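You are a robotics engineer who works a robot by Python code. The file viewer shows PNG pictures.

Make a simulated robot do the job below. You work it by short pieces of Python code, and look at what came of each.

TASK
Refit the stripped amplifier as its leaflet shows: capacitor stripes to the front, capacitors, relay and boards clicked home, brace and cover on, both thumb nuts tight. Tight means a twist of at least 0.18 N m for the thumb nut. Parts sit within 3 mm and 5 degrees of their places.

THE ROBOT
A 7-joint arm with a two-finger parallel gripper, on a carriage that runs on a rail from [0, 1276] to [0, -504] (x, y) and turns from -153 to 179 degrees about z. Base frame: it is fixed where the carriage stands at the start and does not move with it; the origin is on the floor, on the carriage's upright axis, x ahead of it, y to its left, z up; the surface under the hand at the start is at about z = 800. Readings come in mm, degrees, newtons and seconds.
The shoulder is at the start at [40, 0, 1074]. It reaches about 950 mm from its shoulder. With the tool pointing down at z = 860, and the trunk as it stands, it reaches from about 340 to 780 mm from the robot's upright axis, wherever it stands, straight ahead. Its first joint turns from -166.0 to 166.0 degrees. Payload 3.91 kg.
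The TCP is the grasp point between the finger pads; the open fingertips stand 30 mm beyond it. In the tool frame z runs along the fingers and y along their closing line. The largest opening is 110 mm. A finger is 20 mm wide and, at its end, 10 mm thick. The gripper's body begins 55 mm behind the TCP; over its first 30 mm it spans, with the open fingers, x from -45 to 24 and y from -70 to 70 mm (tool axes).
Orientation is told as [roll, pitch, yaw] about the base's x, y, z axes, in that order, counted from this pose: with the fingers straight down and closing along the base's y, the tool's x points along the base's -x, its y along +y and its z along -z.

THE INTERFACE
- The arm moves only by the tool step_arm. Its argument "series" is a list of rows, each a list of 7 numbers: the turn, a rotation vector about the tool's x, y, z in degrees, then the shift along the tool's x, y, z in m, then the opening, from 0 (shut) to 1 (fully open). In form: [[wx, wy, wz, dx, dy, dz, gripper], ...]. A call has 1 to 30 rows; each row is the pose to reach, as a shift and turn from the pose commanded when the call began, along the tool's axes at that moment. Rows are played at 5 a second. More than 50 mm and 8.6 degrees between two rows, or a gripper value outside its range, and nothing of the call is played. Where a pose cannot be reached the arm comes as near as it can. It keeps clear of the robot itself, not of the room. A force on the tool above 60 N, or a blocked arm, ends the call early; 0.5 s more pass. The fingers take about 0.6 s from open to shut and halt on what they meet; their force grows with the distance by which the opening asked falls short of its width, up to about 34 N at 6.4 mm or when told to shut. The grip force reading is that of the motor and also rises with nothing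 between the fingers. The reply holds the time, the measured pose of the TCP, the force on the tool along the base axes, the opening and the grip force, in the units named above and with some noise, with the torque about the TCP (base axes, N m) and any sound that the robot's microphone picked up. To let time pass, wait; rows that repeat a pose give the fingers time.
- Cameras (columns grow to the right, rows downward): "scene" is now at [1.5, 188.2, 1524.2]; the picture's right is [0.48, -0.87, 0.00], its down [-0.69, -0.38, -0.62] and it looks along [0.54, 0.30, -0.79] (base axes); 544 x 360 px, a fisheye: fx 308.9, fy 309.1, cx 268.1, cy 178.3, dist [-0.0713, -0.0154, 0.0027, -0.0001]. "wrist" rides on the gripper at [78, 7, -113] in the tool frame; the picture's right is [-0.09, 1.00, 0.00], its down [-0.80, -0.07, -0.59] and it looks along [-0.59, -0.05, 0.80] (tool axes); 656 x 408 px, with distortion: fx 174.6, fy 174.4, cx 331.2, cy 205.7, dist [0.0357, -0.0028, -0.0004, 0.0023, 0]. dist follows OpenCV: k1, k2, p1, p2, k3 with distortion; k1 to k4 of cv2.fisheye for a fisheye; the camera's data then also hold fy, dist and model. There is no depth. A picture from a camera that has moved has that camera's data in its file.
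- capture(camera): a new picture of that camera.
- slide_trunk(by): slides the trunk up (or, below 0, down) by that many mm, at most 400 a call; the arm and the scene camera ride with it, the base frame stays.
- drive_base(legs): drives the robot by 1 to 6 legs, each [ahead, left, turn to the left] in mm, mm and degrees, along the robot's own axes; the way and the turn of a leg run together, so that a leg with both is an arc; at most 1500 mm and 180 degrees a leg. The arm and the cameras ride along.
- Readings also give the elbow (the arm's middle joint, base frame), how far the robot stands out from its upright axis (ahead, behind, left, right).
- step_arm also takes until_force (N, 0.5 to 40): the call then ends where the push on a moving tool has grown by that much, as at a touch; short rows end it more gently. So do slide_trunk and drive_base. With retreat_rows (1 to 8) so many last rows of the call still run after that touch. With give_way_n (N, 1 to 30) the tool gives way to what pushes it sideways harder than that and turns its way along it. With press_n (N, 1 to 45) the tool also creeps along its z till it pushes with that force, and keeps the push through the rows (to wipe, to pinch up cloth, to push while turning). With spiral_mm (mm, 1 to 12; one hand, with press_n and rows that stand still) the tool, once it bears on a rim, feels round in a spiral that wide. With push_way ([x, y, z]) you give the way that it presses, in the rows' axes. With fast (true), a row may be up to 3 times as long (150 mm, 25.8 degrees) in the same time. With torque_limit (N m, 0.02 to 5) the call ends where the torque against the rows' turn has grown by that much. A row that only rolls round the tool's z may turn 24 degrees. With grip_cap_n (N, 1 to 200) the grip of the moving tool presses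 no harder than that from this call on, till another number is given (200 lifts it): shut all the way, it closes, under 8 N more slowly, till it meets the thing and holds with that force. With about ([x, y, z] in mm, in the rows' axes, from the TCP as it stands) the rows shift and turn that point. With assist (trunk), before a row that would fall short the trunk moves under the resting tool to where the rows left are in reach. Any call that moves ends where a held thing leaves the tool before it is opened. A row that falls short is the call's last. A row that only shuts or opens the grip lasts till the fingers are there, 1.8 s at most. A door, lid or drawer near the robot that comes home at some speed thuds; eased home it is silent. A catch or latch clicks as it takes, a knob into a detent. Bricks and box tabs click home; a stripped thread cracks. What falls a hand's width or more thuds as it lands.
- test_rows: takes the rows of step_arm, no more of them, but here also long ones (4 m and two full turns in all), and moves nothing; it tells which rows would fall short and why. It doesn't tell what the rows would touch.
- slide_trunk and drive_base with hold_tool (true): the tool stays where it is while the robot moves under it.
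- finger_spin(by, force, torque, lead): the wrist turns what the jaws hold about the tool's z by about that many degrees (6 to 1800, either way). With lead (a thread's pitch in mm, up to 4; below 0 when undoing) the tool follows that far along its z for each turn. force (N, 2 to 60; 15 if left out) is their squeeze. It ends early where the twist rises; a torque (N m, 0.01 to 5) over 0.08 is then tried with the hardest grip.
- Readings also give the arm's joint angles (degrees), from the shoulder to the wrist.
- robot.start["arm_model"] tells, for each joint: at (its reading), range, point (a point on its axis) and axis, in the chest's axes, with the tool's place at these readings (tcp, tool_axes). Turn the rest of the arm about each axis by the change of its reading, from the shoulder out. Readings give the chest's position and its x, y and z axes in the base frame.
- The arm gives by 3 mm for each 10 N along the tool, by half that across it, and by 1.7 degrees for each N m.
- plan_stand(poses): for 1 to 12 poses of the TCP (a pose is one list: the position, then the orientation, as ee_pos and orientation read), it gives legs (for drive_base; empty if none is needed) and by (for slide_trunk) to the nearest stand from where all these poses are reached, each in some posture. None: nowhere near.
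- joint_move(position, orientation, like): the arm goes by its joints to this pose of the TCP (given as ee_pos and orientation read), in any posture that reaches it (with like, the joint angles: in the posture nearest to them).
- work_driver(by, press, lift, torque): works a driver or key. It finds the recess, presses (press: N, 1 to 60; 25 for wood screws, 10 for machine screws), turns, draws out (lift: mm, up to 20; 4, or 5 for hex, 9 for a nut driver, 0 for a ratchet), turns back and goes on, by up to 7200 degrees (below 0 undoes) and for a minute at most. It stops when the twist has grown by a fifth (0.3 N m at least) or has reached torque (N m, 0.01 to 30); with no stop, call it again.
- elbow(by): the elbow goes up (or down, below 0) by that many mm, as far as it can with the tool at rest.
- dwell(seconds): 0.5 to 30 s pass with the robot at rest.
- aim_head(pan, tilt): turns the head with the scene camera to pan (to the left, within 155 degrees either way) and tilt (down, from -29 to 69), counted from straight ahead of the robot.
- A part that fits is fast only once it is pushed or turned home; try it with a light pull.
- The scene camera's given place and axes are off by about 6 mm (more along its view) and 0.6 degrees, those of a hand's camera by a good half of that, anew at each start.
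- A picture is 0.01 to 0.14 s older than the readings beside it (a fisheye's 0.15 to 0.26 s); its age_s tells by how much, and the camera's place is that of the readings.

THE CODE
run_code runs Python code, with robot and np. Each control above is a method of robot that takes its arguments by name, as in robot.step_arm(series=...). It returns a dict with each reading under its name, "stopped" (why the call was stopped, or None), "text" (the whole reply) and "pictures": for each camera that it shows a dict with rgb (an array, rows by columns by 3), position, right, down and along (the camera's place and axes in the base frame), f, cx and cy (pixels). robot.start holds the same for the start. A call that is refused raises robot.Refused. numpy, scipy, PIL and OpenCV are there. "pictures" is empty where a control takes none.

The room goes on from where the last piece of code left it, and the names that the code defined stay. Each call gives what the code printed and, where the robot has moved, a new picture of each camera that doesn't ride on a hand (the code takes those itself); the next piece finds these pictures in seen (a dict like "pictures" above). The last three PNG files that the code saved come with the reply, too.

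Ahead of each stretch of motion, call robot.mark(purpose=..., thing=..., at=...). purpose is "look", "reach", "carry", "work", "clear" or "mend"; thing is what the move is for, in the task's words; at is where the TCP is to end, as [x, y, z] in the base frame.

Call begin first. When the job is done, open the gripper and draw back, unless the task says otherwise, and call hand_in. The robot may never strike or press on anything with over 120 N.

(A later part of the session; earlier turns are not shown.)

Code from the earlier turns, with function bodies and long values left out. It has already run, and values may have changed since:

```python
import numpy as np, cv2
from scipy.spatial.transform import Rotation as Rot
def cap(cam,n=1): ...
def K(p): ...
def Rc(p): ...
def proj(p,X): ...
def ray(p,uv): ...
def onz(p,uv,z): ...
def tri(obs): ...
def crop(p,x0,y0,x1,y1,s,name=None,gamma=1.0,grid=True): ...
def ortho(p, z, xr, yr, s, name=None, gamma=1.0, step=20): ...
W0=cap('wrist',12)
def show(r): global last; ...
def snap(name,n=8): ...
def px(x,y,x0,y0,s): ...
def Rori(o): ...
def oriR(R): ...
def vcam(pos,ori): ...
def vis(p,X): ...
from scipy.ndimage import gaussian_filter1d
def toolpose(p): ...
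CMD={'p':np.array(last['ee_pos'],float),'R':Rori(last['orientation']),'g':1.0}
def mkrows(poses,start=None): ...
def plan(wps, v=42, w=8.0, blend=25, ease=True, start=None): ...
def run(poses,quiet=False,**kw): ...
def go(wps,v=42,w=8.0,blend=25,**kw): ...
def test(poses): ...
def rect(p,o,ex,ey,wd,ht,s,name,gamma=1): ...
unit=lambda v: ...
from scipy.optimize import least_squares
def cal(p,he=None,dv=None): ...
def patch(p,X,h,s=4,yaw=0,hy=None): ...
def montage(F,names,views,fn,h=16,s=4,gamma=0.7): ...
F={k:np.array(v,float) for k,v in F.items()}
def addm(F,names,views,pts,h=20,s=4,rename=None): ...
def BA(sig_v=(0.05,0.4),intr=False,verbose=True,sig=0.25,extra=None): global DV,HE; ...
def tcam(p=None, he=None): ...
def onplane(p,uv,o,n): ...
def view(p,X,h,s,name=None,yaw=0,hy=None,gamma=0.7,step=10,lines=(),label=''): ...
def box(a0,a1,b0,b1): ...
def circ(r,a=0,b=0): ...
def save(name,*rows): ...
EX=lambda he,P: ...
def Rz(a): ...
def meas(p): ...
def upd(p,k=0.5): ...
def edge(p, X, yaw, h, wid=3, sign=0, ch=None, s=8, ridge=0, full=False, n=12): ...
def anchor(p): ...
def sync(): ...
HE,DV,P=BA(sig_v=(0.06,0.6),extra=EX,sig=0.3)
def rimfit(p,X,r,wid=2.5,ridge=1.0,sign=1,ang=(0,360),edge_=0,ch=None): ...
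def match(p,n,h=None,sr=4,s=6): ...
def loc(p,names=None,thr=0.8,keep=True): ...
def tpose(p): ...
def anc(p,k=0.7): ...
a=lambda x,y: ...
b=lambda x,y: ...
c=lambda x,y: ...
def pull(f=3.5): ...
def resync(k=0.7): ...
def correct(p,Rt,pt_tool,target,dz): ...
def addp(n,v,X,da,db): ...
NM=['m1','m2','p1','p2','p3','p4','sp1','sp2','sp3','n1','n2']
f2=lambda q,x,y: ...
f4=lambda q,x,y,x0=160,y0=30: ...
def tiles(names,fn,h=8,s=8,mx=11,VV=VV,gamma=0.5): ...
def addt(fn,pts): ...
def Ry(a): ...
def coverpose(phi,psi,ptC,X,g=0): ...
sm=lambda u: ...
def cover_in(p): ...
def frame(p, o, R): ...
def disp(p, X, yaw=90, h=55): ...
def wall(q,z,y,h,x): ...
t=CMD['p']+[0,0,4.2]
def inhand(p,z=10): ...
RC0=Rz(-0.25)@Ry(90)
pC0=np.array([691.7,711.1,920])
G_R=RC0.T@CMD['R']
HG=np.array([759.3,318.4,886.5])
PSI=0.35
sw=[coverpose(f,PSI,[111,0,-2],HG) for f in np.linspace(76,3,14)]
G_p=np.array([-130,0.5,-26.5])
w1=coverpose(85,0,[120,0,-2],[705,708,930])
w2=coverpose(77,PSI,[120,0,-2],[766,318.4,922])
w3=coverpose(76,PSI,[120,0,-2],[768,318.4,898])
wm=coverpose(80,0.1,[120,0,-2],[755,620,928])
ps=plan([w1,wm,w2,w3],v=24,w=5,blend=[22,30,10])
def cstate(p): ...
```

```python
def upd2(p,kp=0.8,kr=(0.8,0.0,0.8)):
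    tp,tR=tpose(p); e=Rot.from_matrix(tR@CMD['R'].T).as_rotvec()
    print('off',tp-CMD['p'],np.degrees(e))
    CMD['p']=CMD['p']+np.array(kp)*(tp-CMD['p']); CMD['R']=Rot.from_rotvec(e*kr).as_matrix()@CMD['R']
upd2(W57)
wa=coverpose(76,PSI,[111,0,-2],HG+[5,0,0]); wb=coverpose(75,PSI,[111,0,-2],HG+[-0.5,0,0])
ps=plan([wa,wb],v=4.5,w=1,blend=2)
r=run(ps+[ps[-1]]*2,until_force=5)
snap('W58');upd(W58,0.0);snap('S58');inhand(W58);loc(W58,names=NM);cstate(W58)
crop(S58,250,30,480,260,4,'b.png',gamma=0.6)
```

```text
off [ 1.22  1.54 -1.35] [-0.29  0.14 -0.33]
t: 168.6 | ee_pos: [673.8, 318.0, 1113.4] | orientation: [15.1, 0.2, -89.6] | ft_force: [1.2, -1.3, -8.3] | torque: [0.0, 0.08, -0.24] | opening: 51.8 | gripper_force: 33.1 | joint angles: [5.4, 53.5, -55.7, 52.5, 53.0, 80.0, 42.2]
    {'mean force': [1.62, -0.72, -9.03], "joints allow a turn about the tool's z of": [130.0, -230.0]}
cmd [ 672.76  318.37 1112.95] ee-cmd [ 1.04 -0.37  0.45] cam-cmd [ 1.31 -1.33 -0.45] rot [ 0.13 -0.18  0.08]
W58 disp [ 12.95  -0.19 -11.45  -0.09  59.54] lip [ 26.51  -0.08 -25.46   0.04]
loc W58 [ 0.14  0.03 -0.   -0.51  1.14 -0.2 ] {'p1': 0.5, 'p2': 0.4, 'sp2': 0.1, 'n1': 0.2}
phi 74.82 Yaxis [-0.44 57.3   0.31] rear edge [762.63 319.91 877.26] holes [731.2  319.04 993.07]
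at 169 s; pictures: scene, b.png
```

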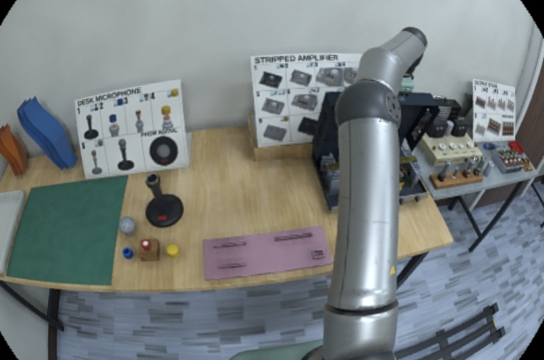

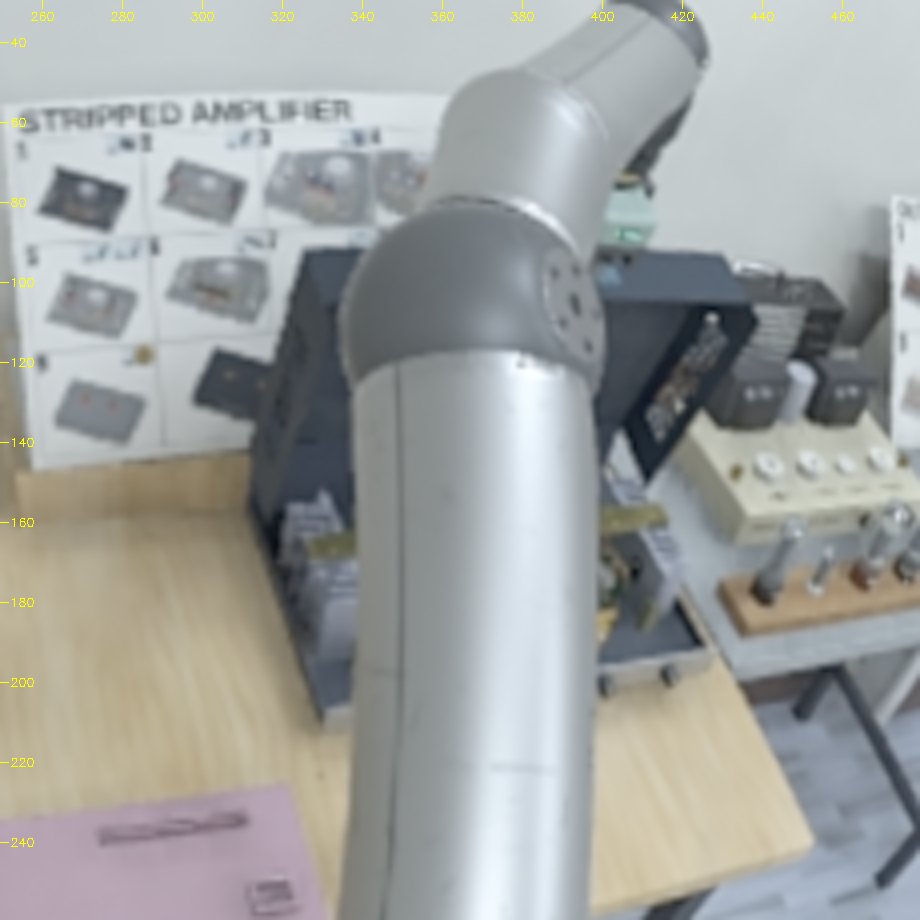

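```python
upd2(W58,kp=(0,0.7,0),kr=(0.5,0,0.3))
robot.mark(purpose='carry',thing='cover',at=coverpose(3.5,PSI,[120,0,-2],HG)[0].tolist())
ps=[coverpose(75-61*u,PSI,[111+1.5*u,0,-2],HG+[-0.5*(1-u),0,-0.8*u]) for u in 0.6*sm(np.arange(1,21)/20)+0.4*np.arange(1,21)/20]
r=run(ps+[ps[-1]]*2)
snap('W59');upd(W59,0.0);snap('S59');inhand(W59);loc(W59,names=NM);cstate(W59)
crop(W59,0,0,656,408,2,'a.png',gamma=0.6);crop(S59,280,110,460,270,6,'b.png',gamma=0.6)
```

```text
off [ 0.74  0.07 -0.84] [ 0.31 -0.18  0.09]
t: 173.1 | ee_pos: [518.6, 315.2, 924.4] | orientation: [77.0, 0.0, -89.2] | ft_force: [1.2, 0.0, -3.4] | torque: [0.0, -0.44, 0.1] | opening: 51.7 | gripper_force: 33.4 | joint angles: [22.5, 51.2, -29.4, 121.0, 135.4, 84.4, -65.5]
    {'mean force': [1.48, -0.15, -3.42], "joints allow a turn about the tool's z of": [330.0, -140.0]}
cmd [518.08 317.43 920.59] ee-cmd [ 0.52 -2.23  3.81] cam-cmd [-0.04 -2.97  3.11] rot [-0.07 -1.14  0.44]
W59 disp [ 13.05   0.01 -11.16   0.06  59.62] lip [ 26.45   0.19 -25.2    0.04]
loc W59 [ 0.03  0.02  0.04 -0.19  1.1  -0.19] {'p1': 0.1}
phi 12.78 Yaxis [-0.92 57.29 -0.04] rear edge [767.09 319.12 892.03] holes [650.08 317.26 918.57]
at 173 s; pictures: scene, a.png, b.png
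```

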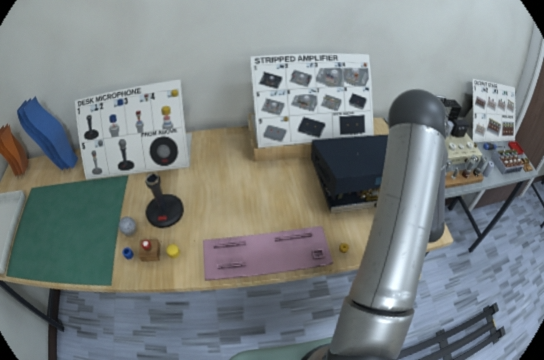

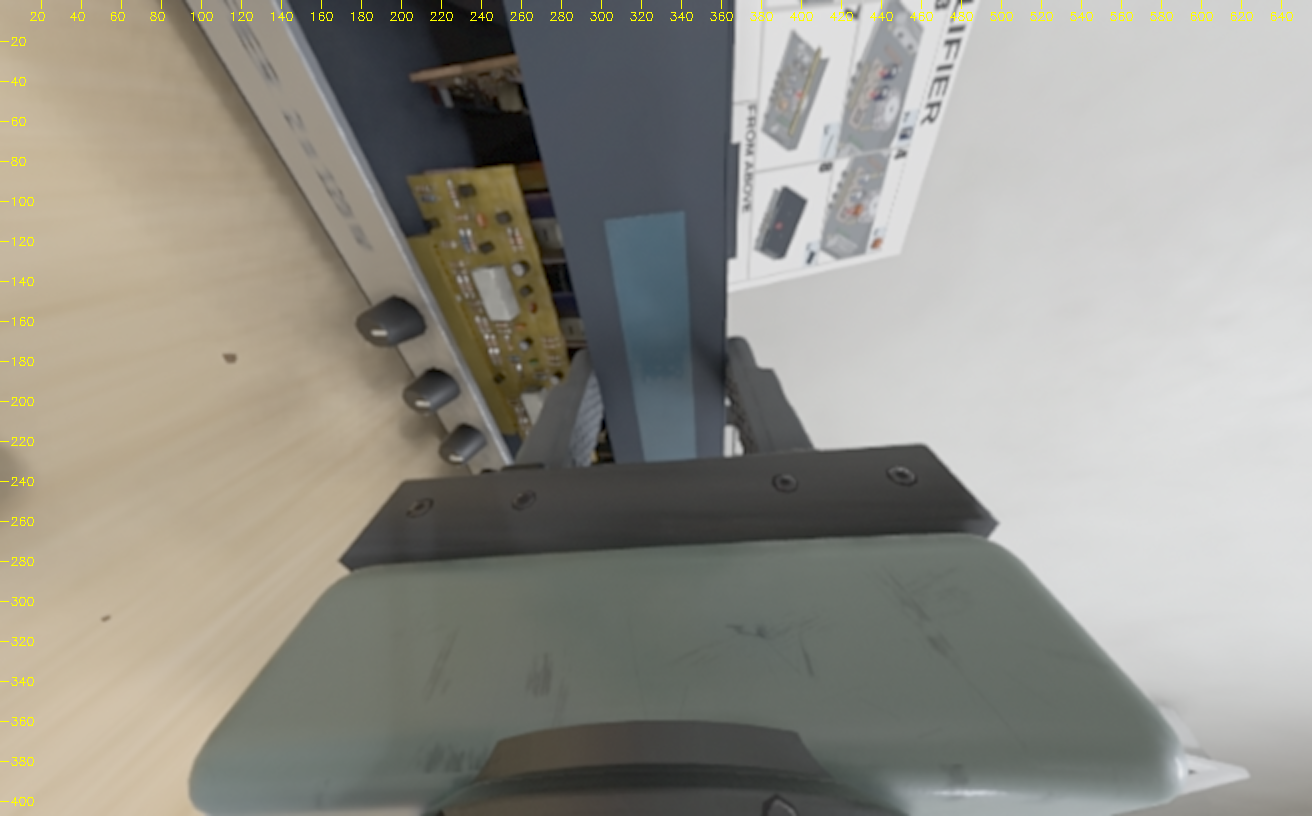

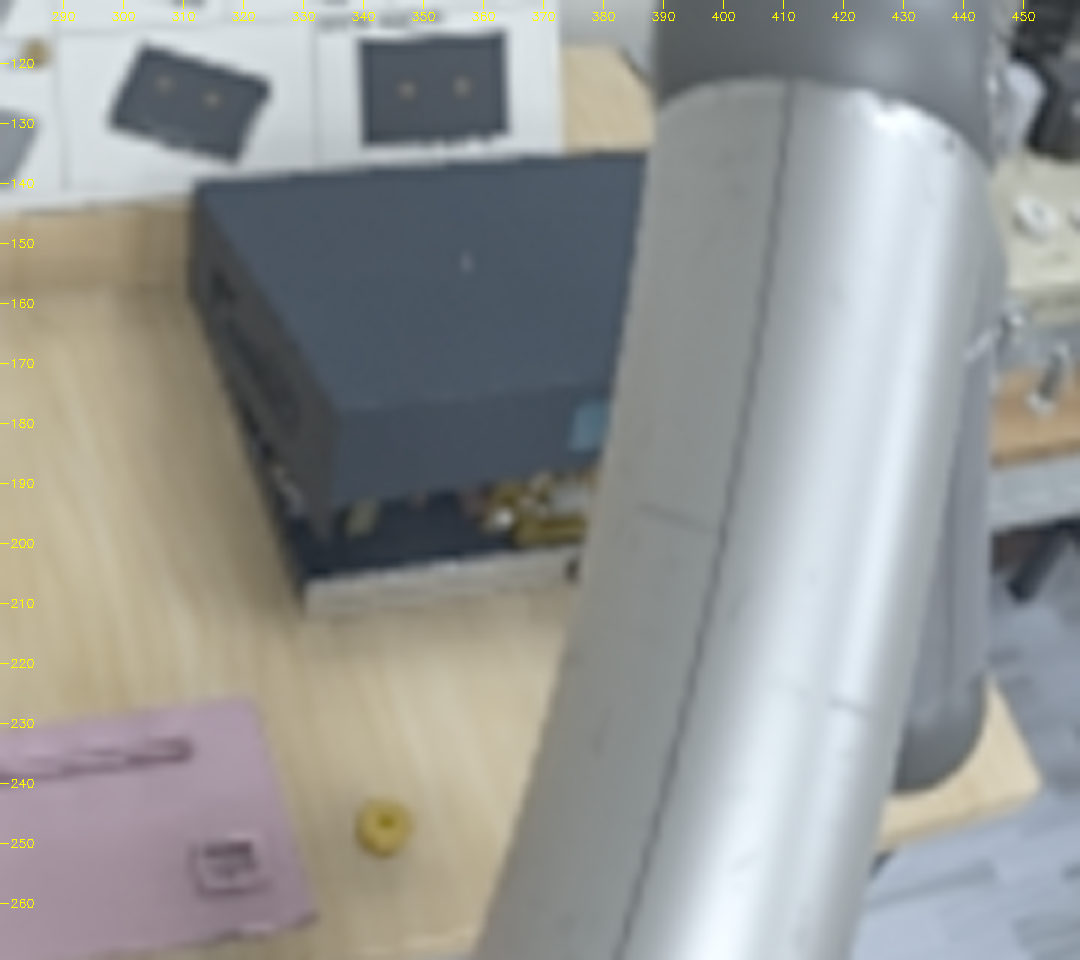

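```python
print(S48['position'],S48['along'],S59['position'],S59['along'])
print('back wall S48',edge(S48,[758.7,420,886.5],-89.65,60,wid=12),'S57',edge(S57,[758.7,460,886.5],-89.65,20,wid=8,sign=-1))
for x,z in ((767.5,886.7),(767.5,894)): print('cover rear',x,z,edge(S59,[x-0.6,420,z],-89.65,60,wid=14))
print('nut',[rimfit(q,[398,489,812],13.5,edge_=-1,ch=[1,0,-1],wid=8) for q in (S48,S57,S59)])
save('a.png',[crop(q,280,160,390,230,7,gamma=0.5) for q in (W56,W58)],[crop(q,280,160,390,230,7,gamma=0.5) for q in (W57,W59)])
save('b.png',[crop(q,305,130,385,220,9,gamma=0.5) for q in (S48,S59)])
q=frame(cal(W59),np.array([550.7,317.6,845.]),Rz(0.35)@Ry(-90))
save('c.png',[view(q,[0,20,0],35,8,hy=75,gamma=0.6)],[view(frame(cal(W42),np.array([550.7,317.6,845.]),Rz(0.35)@Ry(-90)),[0,20,0],35,8,hy=75,gamma=0.6)])
```

```text
[  15.   760.8 1531.8] [ 0.68 -0.1  -0.73] [  15.2  760.6 1532.1] [ 0.68 -0.1  -0.73]
back wall S48 [-1.26 -0.13  0.85] S57 [-1.22 13.77  1.22]
cover rear 767.5 886.7 [0.9  3.66 1.78]
cover rear 767.5 894 [-7.52  0.04  1.58]
nut [array([-0.5 ,  6.89, 12.35,  0.69]), array([-2.48, -1.8 , 10.95,  1.32]), array([-0.44,  7.08, 12.55,  0.73])]
at 173 s; pictures: a.png, b.png, c.png
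```

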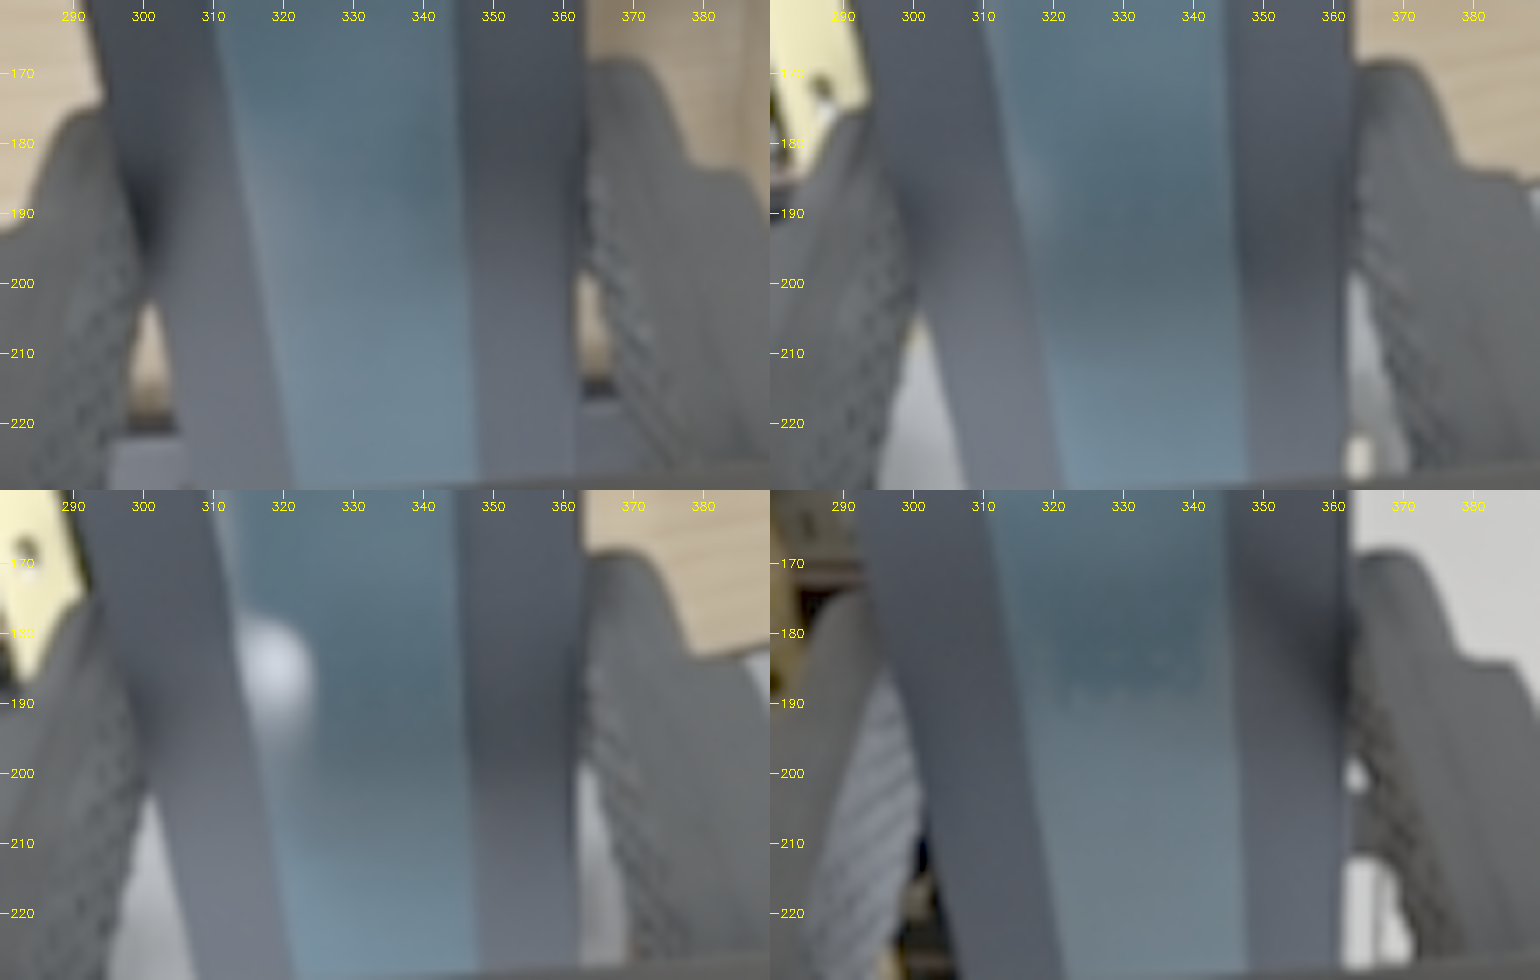

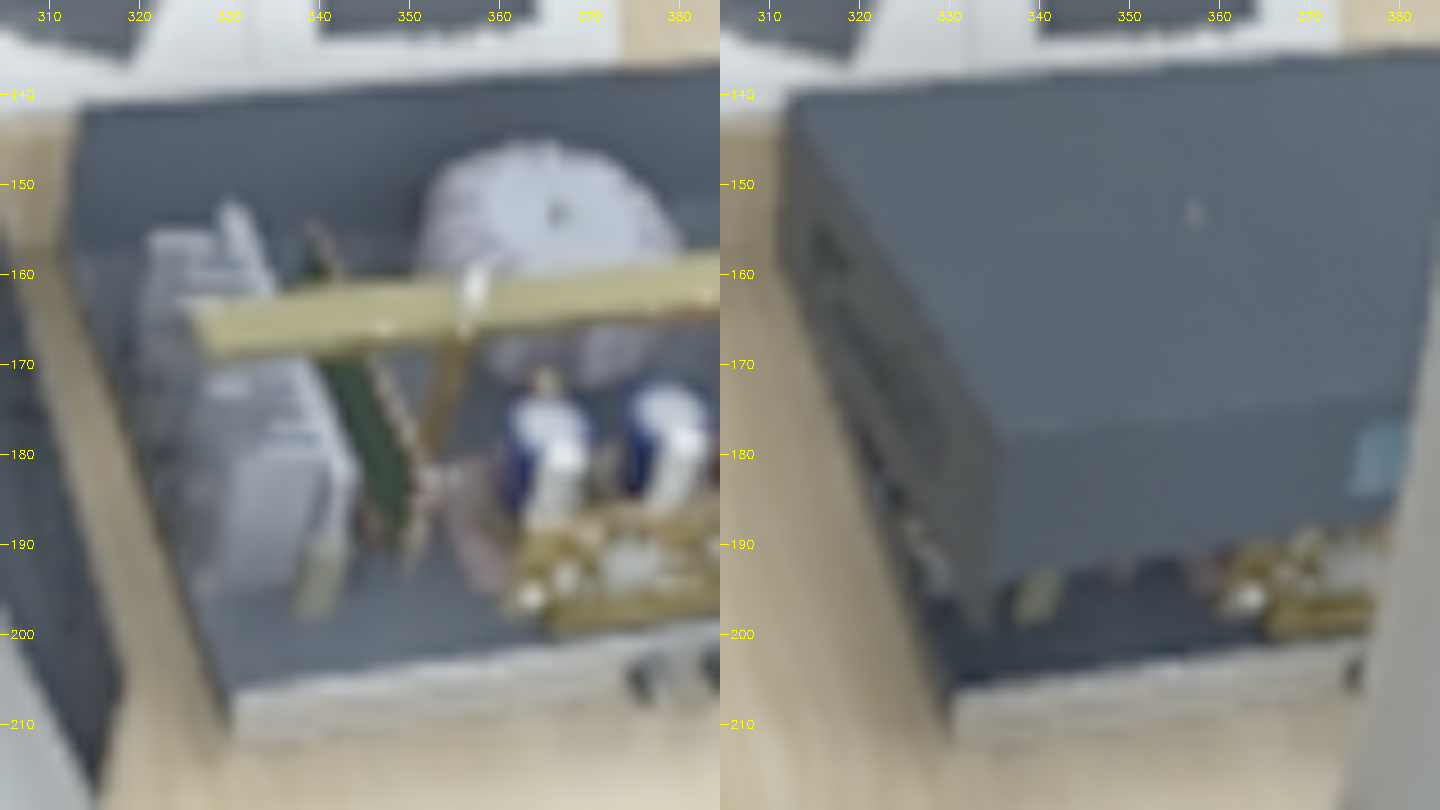

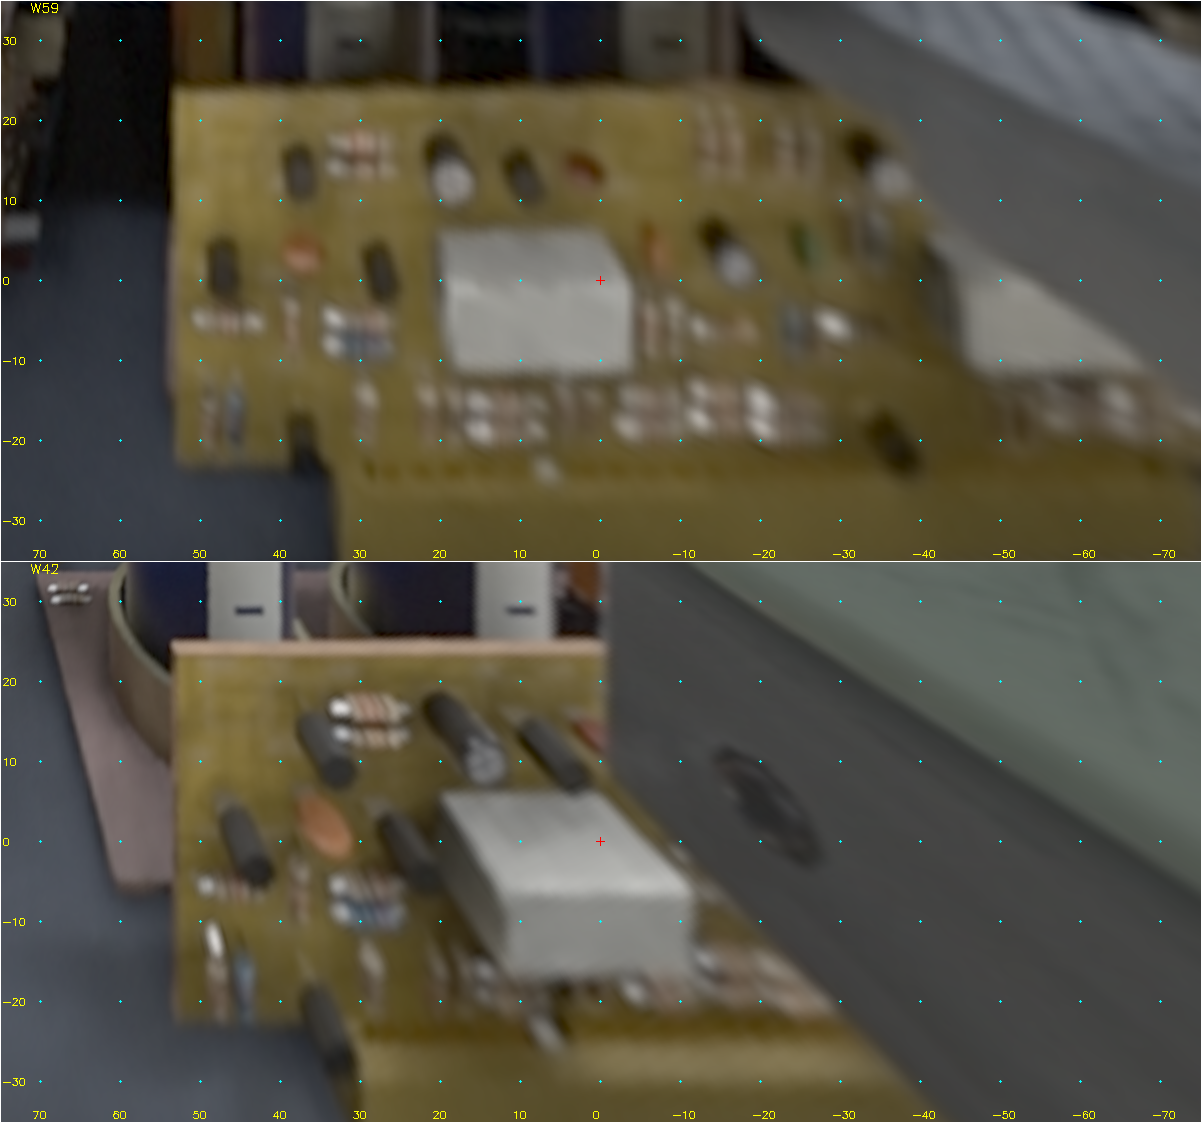

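```python
def pedge(p,A,B,n=24,wid=3.5,sign=0,ch=(1,1,1)):
    # edge pixels across the projected segment A-B
    P=np.linspace(A,B,n); uv=proj(p,P); d=unit(uv[-1]-uv[0]); nr=np.array([-d[1],d[0]]); s=np.arange(-wid-2,wid+2,0.05)
    m=(uv[:,None]+s[None,:,None]*nr).astype(np.float32)
    g=cv2.remap(p['img'],m[...,0],m[...,1],cv2.INTER_CUBIC).astype(float)@np.array(ch,float)
    dg=gaussian_filter1d(g,14,axis=1,order=1); dg=np.abs(dg) if sign==0 else dg*sign
    k=np.argmax(dg[:,40:-40],1)+40
    return uv+s[k][:,None]*nr,s[k]
for q,z,x in ((S48,886.5,759),(S59,886.7,767)):
    uv,s=pedge(q,[x,485,z],[x,285,z],60); X=onz(q,uv,z); print(q['name'],np.polyfit(X[:,1]-318.4,X[:,0],1)*[57.3,1])
print('wall left edge',pedge(S48,[758,498,880],[758,498,835],8)[1])
RCn=Rz(0.95)@Ry(14.6); tp,tR=tpose(W59); lipc=tp+tR@[-0.5,0.7,10]; pCn=lipc-RCn@[-120,0,-25.8]; print(pCn,pCn+RCn@[120,0,-2])
cw=lambda v:pCn+RCn@np.array(v,float)
print('cover rear left edge',pedge(S59,cw([120,184.3,-5]),cw([120,185,-50]),8)[1])
print('front panel top S48',pedge(S48,[522,480,838],[522,420,838],8)[1],'S59',pedge(S59,[522,480,838],[522,420,838],8)[1])
print('lip bottom',pedge(S59,cw([-120,170,-51.6]),cw([-120,110,-51.6]),8)[1])
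print('hole',proj(S59,cw([0,67.7,-1])),'stud',proj(S48,F['s1']))
def blob(p,uv,r=3):
    u,v=np.round(uv).astype(int); g=p['img'].mean(2)[v-r:v+r+1,u-r:u+r+1]; g=np.clip(g-np.median(g)-2,0,None); yy,xx=np.mgrid[-r:r+1,-r:r+1]
    return np.array([u+(g*xx).sum()/g.sum(),v+(g*yy).sum()/g.sum()])
print(blob(S59,(357,153)))
crop(S48,345,150,370,172,30,'a.png')
```

```text
S48 [ -0.53 758.27]
S59 [ -2.2  773.83]
wall left edge [2.55 2.7  2.9  2.9  2.85 2.75 2.55 2.4 ]
[650.41 317.36 916.62] [766.02 319.28 884.43]
cover rear left edge [2.15 2.55 2.65 2.75 2.55 2.45 2.4  2.5 ]
front panel top S48 [-0.35 -0.2   0.1  -0.05 -0.35 -0.25 -0.    0.25] S59 [ 0.3  -0.05  0.15  0.2   0.15 -0.2  -0.    0.25]
lip bottom [ 2.7  -0.15 -0.25  0.7  -0.4  -0.05  3.45  3.45]
hole [[360.08 153.6 ]] stud [[360.25 158.56]]
[357.34 153.33]
at 173 s; pictures: a.png
```

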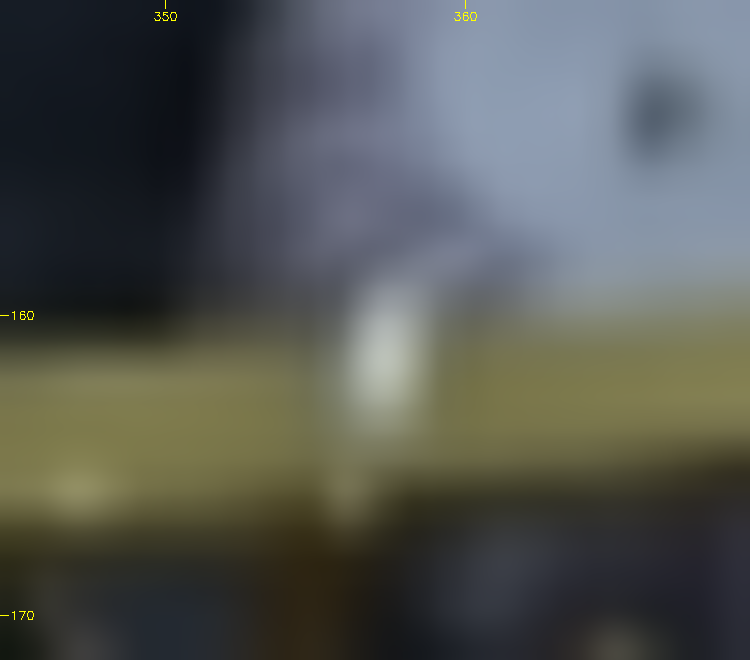

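```python
for q,z,x in ((S48,886.5,759),(S59,886.7,767)):
    uv,s=pedge(q,[x,490,z],[x,275,z],60,wid=2); X=onz(q,uv,z); print(q['name'],np.polyfit(X[:,1]-318.4,X[:,0],1)*[57.3,1],uv[[0,-1],0]); print(X[::3,0])
```

```text
S48 [ -0.42 758.09] [318.   375.64]
[757.51 756.75 756.24 757.5  757.75 757.49 756.72 756.71 758.24 757.98 757.2  757.2  757.97 758.49 758.23 757.96 758.22 758.75 758.75 757.95]
S59 [ -0.39 766.86] [317.37 374.76]
[764.4  764.64 766.43 766.68 766.43 765.65 766.42 767.72 767.47 766.42 766.16 765.37 766.42 766.41 766.41 765.88 768.02 768.29 766.95 766.13]
at 173 s; pictures: none, as the robot has not moved
```

```python
RCn=Rz(0.65)@Ry(14.55); pCn=np.array([651.0,317.1,916.8])
G_R=RCn.T@tR; G_p=RCn.T@(tp-pCn); print(G_p)
upd2(W59,kp=(0.5,0.8,0.3),kr=(0.5,0.2,0.5))
ps=plan([coverpose(10,PSI,[119,0,-2],HG+[0,0,-0.5])],v=5,w=1.2)
r=run(ps+[ps[-1]]*2)
snap('W60');upd(W60,0.0);snap('S60');inhand(W60)
def locy(p,ref=None):
    # refine a level picture from the yellow board's face, against W59
    DV.pop(p['name'],None); o=np.array([550.7,317.6,845.]); Rb=Rz(0.35)@Ry(-90); X=[];U=[]
    for o_,pts in ((o,[(0,60),(-15,62),(-12,45),(0,30),(-17,25),(-15,5)]),(np.array([518.9,317.6,825.]),[(0,55),(0,70),(0,85)])):
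      for a,b in pts:
        T=patch(frame(cal(W59),o_,Rb),[a,b,0],7,5).mean(2); I=patch(frame(cal(p),o_,Rb),[a,b,0],11,5).mean(2)
        m=cv2.matchTemplate(I,T,cv2.TM_CCOEFF_NORMED); i,j=np.unravel_index(m.argmax(),m.shape)
        if m.max()>0.85: X.append(o_+Rb@[a,b,0]); U.append(proj(cal(p),o_+Rb@[a-(i-20)/5,b-(j-20)/5,0])[0])
    X=np.array(X);U=np.array(U)
    so=least_squares(lambda d:np.r_[((proj(cal(p,dv=d),X)-U)/0.4).ravel(),d/np.array([.1]*3+[.8]*3)],np.zeros(6),loss='soft_l1',f_scale=2)
    DV[p['name']]=so.x; print('locy',so.x,len(X),np.abs(so.fun[:-6]).max()*0.4)
locy(W60);cstate(W60)
def rear(q,z=888.4,x=760):
    uv,s=pedge(q,[x,490,z],[x,275,z],60,wid=2); X=onz(q,uv,z); print('rear edge',np.polyfit(X[:,1]-318.4,X[:,0],1)*[57.3,1]+[0.07,1.2])
rear(S60)
pC,RC=cover_in(W60); print('hole',proj(S60,pC+RC@[0,67.7,-1])+[-2.7,0],blob(S60,(357,158)),'stud',proj(S60,F['s1'])+[-2.7,0])
crop(W60,0,0,656,408,2,'a.png',gamma=0.6);crop(S60,280,110,460,270,6,'b.png',gamma=0.6)
```

```text
[-130.52    0.06  -27.02]
off [-0.19 -1.78  2.84] [-0.03 -1.22  0.57]
t: 175.0 | ee_pos: [508.4, 316.2, 906.4] | orientation: [81.4, 0.0, -89.3] | ft_force: [0.8, -0.5, -4.7] | torque: [-0.2, 0.05, 0.09] | opening: 51.7 | gripper_force: 33.7 | joint angles: [24.9, 55.3, -27.1, 121.1, 138.0, 91.1, -69.2]
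    {'mean force': [0.97, 0.01, -5.35], "joints allow a turn about the tool's z of": [350.0, -130.0]}
cmd [509.23 316.93 904.69] ee-cmd [-0.83 -0.73  1.71] cam-cmd [-0.16  0.46  0.38] rot [-0.04  0.31 -0.  ]
W60 disp [ 13.01  -0.   -11.17   0.07  59.62] lip [ 26.44   0.11 -25.12  -0.04]
locy [-0.    0.02  0.07  0.66  0.31 -0.83] 5 1.2326760568401198
phi 10.33 Yaxis [-0.44 57.3  -0.06] rear edge [760.75 319.67 883.9 ] holes [642.7  318.79 905.41]
rear edge [ -0.37 761.08]
hole [[357.1  157.29]] [357.04 156.78] stud [[357.53 158.61]]
at 175 s; pictures: scene, a.png, b.png
```

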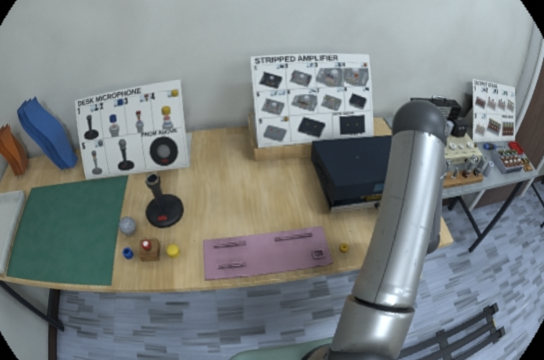

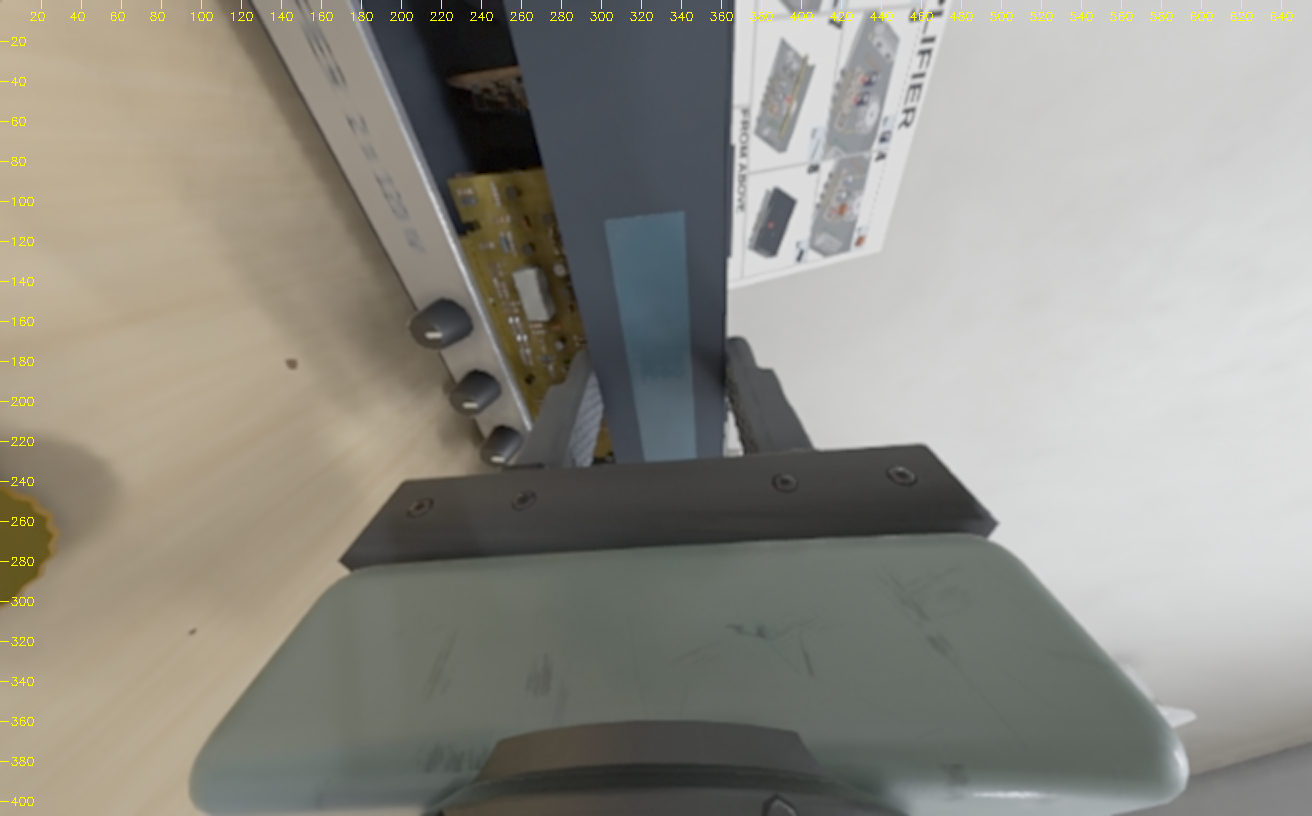

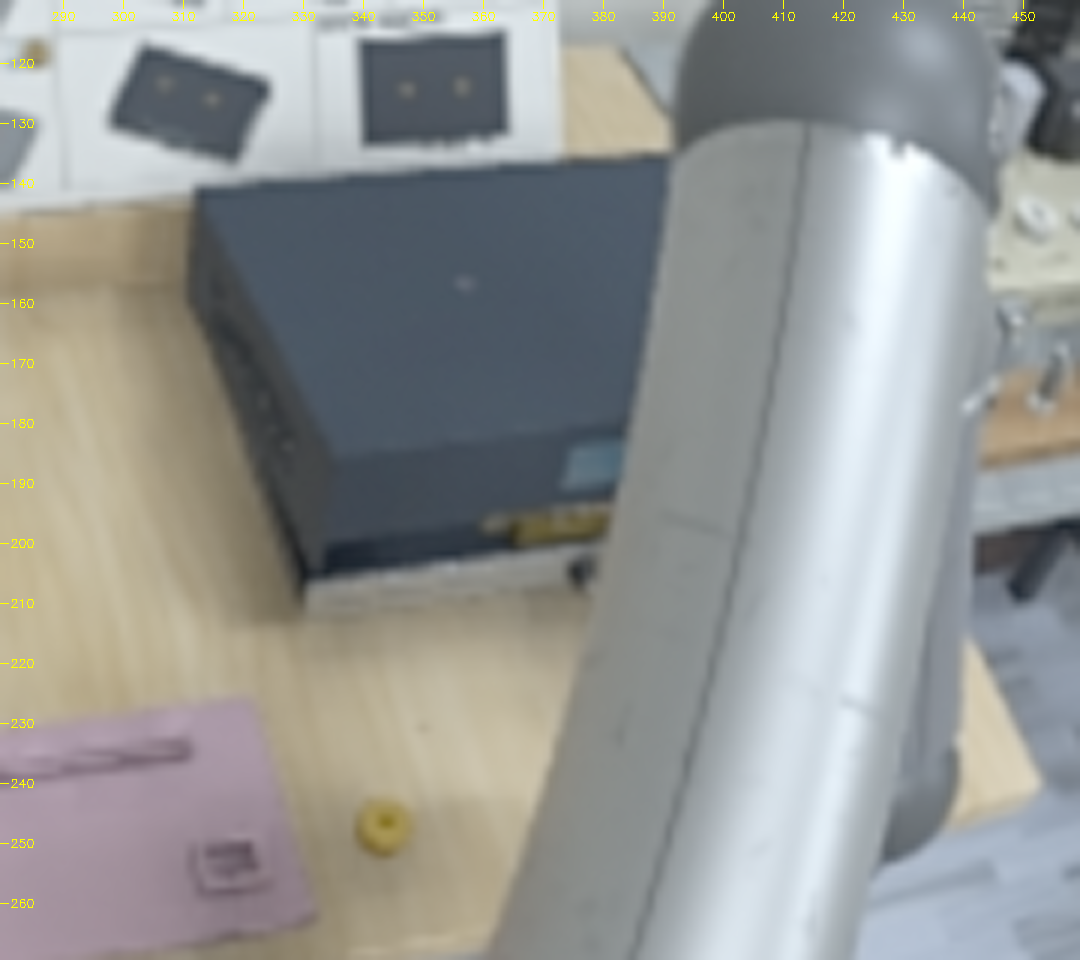

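```python
lid=lambda f,o,g=0,dz=-0.5:coverpose(f,PSI,[120,0,-2],HG+[o,-0.2,dz],g)
ps=[lid(9.5,-0.2),lid(8.7,-0.8),lid(7.9,-0.9),lid(7.0,-0.9)]
r=run(ps+[ps[-1]]*2,until_force=9)
snap('W61');upd(W61,0.0);snap('S61');inhand(W61);locy(W61);cstate(W61);rear(S61)
crop(S61,280,110,460,270,6,'b.png',gamma=0.6)
```

```text
t: 176.5 | ee_pos: [505.6, 316.7, 893.1] | orientation: [84.4, -0.1, -89.2] | ft_force: [-3.4, 2.1, -6.3] | torque: [-0.18, 0.21, -0.24] | opening: 51.7 | gripper_force: 33.4 | joint angles: [26.6, 58.4, -25.3, 120.0, 139.5, 95.3, -71.2]
    {'mean force': [-3.54, 1.63, -5.96], "joints allow a turn about the tool's z of": [350.0, -130.0]}
cmd [506.71 316.72 891.7 ] ee-cmd [-1.11 -0.02  1.4 ] cam-cmd [-0.78 -0.48  0.19] rot [-0.09  0.35  0.01]
W61 disp [ 12.97  -0.14 -11.26  -0.06  59.68] lip [ 26.31  -0.01 -25.25  -0.1 ]
locy [ 0.02  0.02  0.04 -0.43  1.36 -0.25] 3 0.19817854599273232
phi 7.41 Yaxis [-0.32 57.3  -0.05] rear edge [757.19 319.   884.09] holes [638.19 318.36 899.56]
rear edge [ -0.55 758.6 ]
at 177 s; pictures: scene, b.png
```

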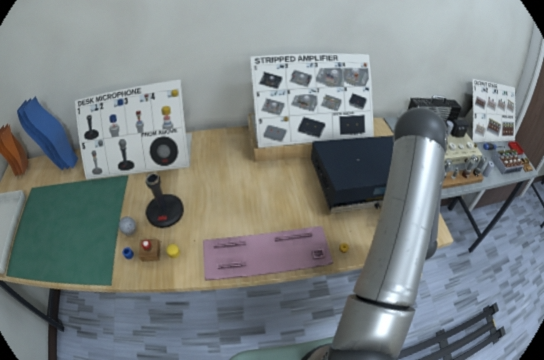

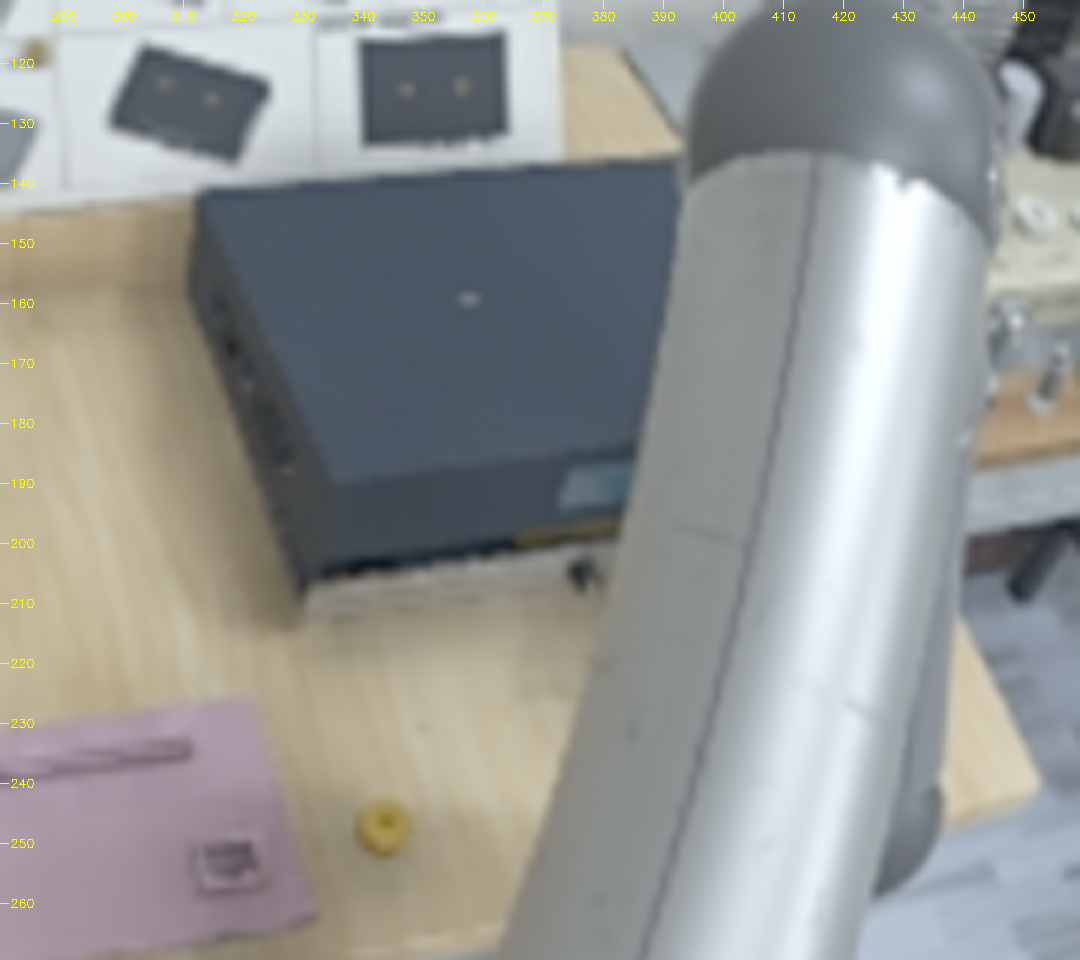

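```python
ps=[lid(6.1,-1.0),lid(5.2,-1.0),lid(4.3,-1.0)]
r=run(ps+[ps[-1]]*2,until_force=9)
snap('W62');upd(W62,0.0);snap('S62');inhand(W62);locy(W62);cstate(W62);rear(S62)
crop(S62,280,110,460,270,6,'b.png',gamma=0.6);crop(W62,0,0,656,408,2,'a.png',gamma=0.6)
```

```text
t: 177.9 | ee_pos: [506.9, 315.3, 879.5] | orientation: [87.3, 0.0, -89.1] | ft_force: [-0.6, 0.5, -5.7] | torque: [-0.01, 0.09, -0.09] | opening: 51.7 | gripper_force: 33.4 | joint angles: [28.7, 61.2, -22.9, 118.3, 140.0, 98.3, -73.2]
    {'mean force': [-0.08, 0.52, -5.96], "joints allow a turn about the tool's z of": [360.0, -120.0]}
cmd [506.62 316.72 879.84] ee-cmd [ 0.28 -1.42 -0.34] cam-cmd [-0.63 -1.41  0.42] rot [0.05 0.16 0.17]
W62 disp [ 12.97  -0.18 -11.26  -0.05  59.68] lip [ 26.26  -0.07 -25.27  -0.09]
locy [ 0.02  0.04  0.03 -0.74  1.17 -1.04] 2 0.13291625048492506
phi 4.54 Yaxis [-0.53 57.3   0.09] rear edge [756.98 318.8  884.2 ] holes [637.36 317.68 893.71]
rear edge [ -0.66 758.72]
at 178 s; pictures: scene, b.png, a.png
```

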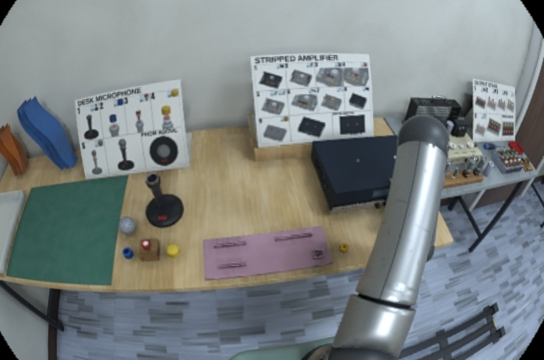

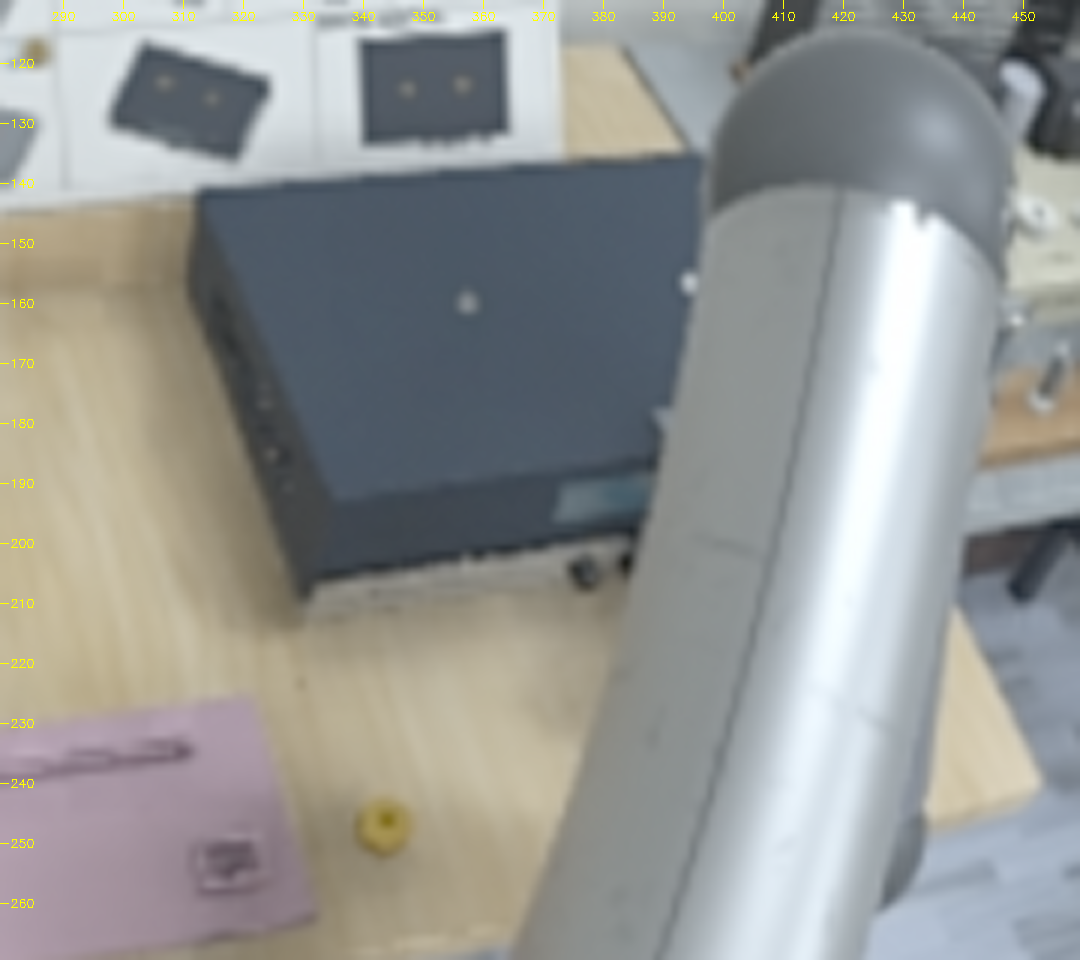

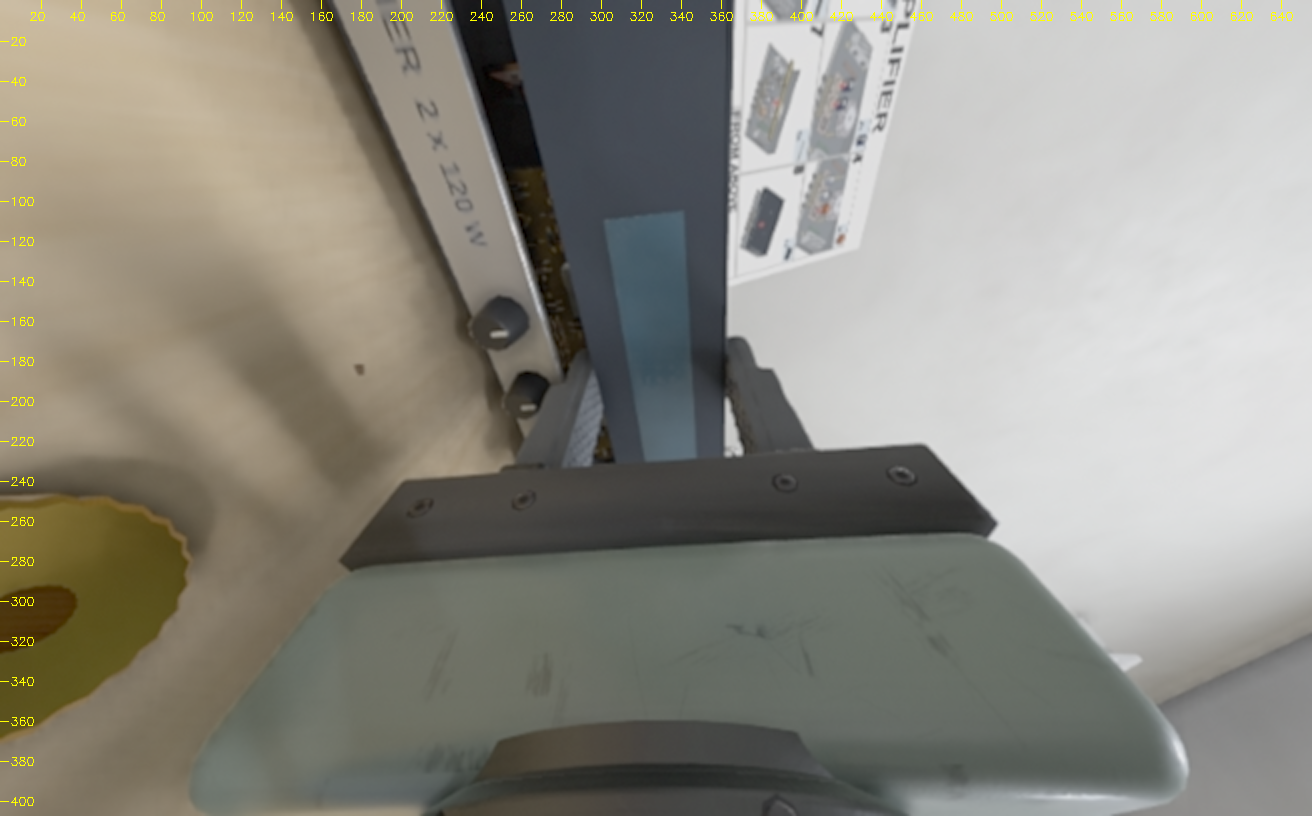

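```python
import inspect
snap('W63'); snap('S63')
crop(W63,0,0,656,408,2,'w.png',gamma=0.7); crop(S63,0,0,544,360,2,'s.png',gamma=0.7)
```

```text
at 178 s; pictures: w.png, s.png
```

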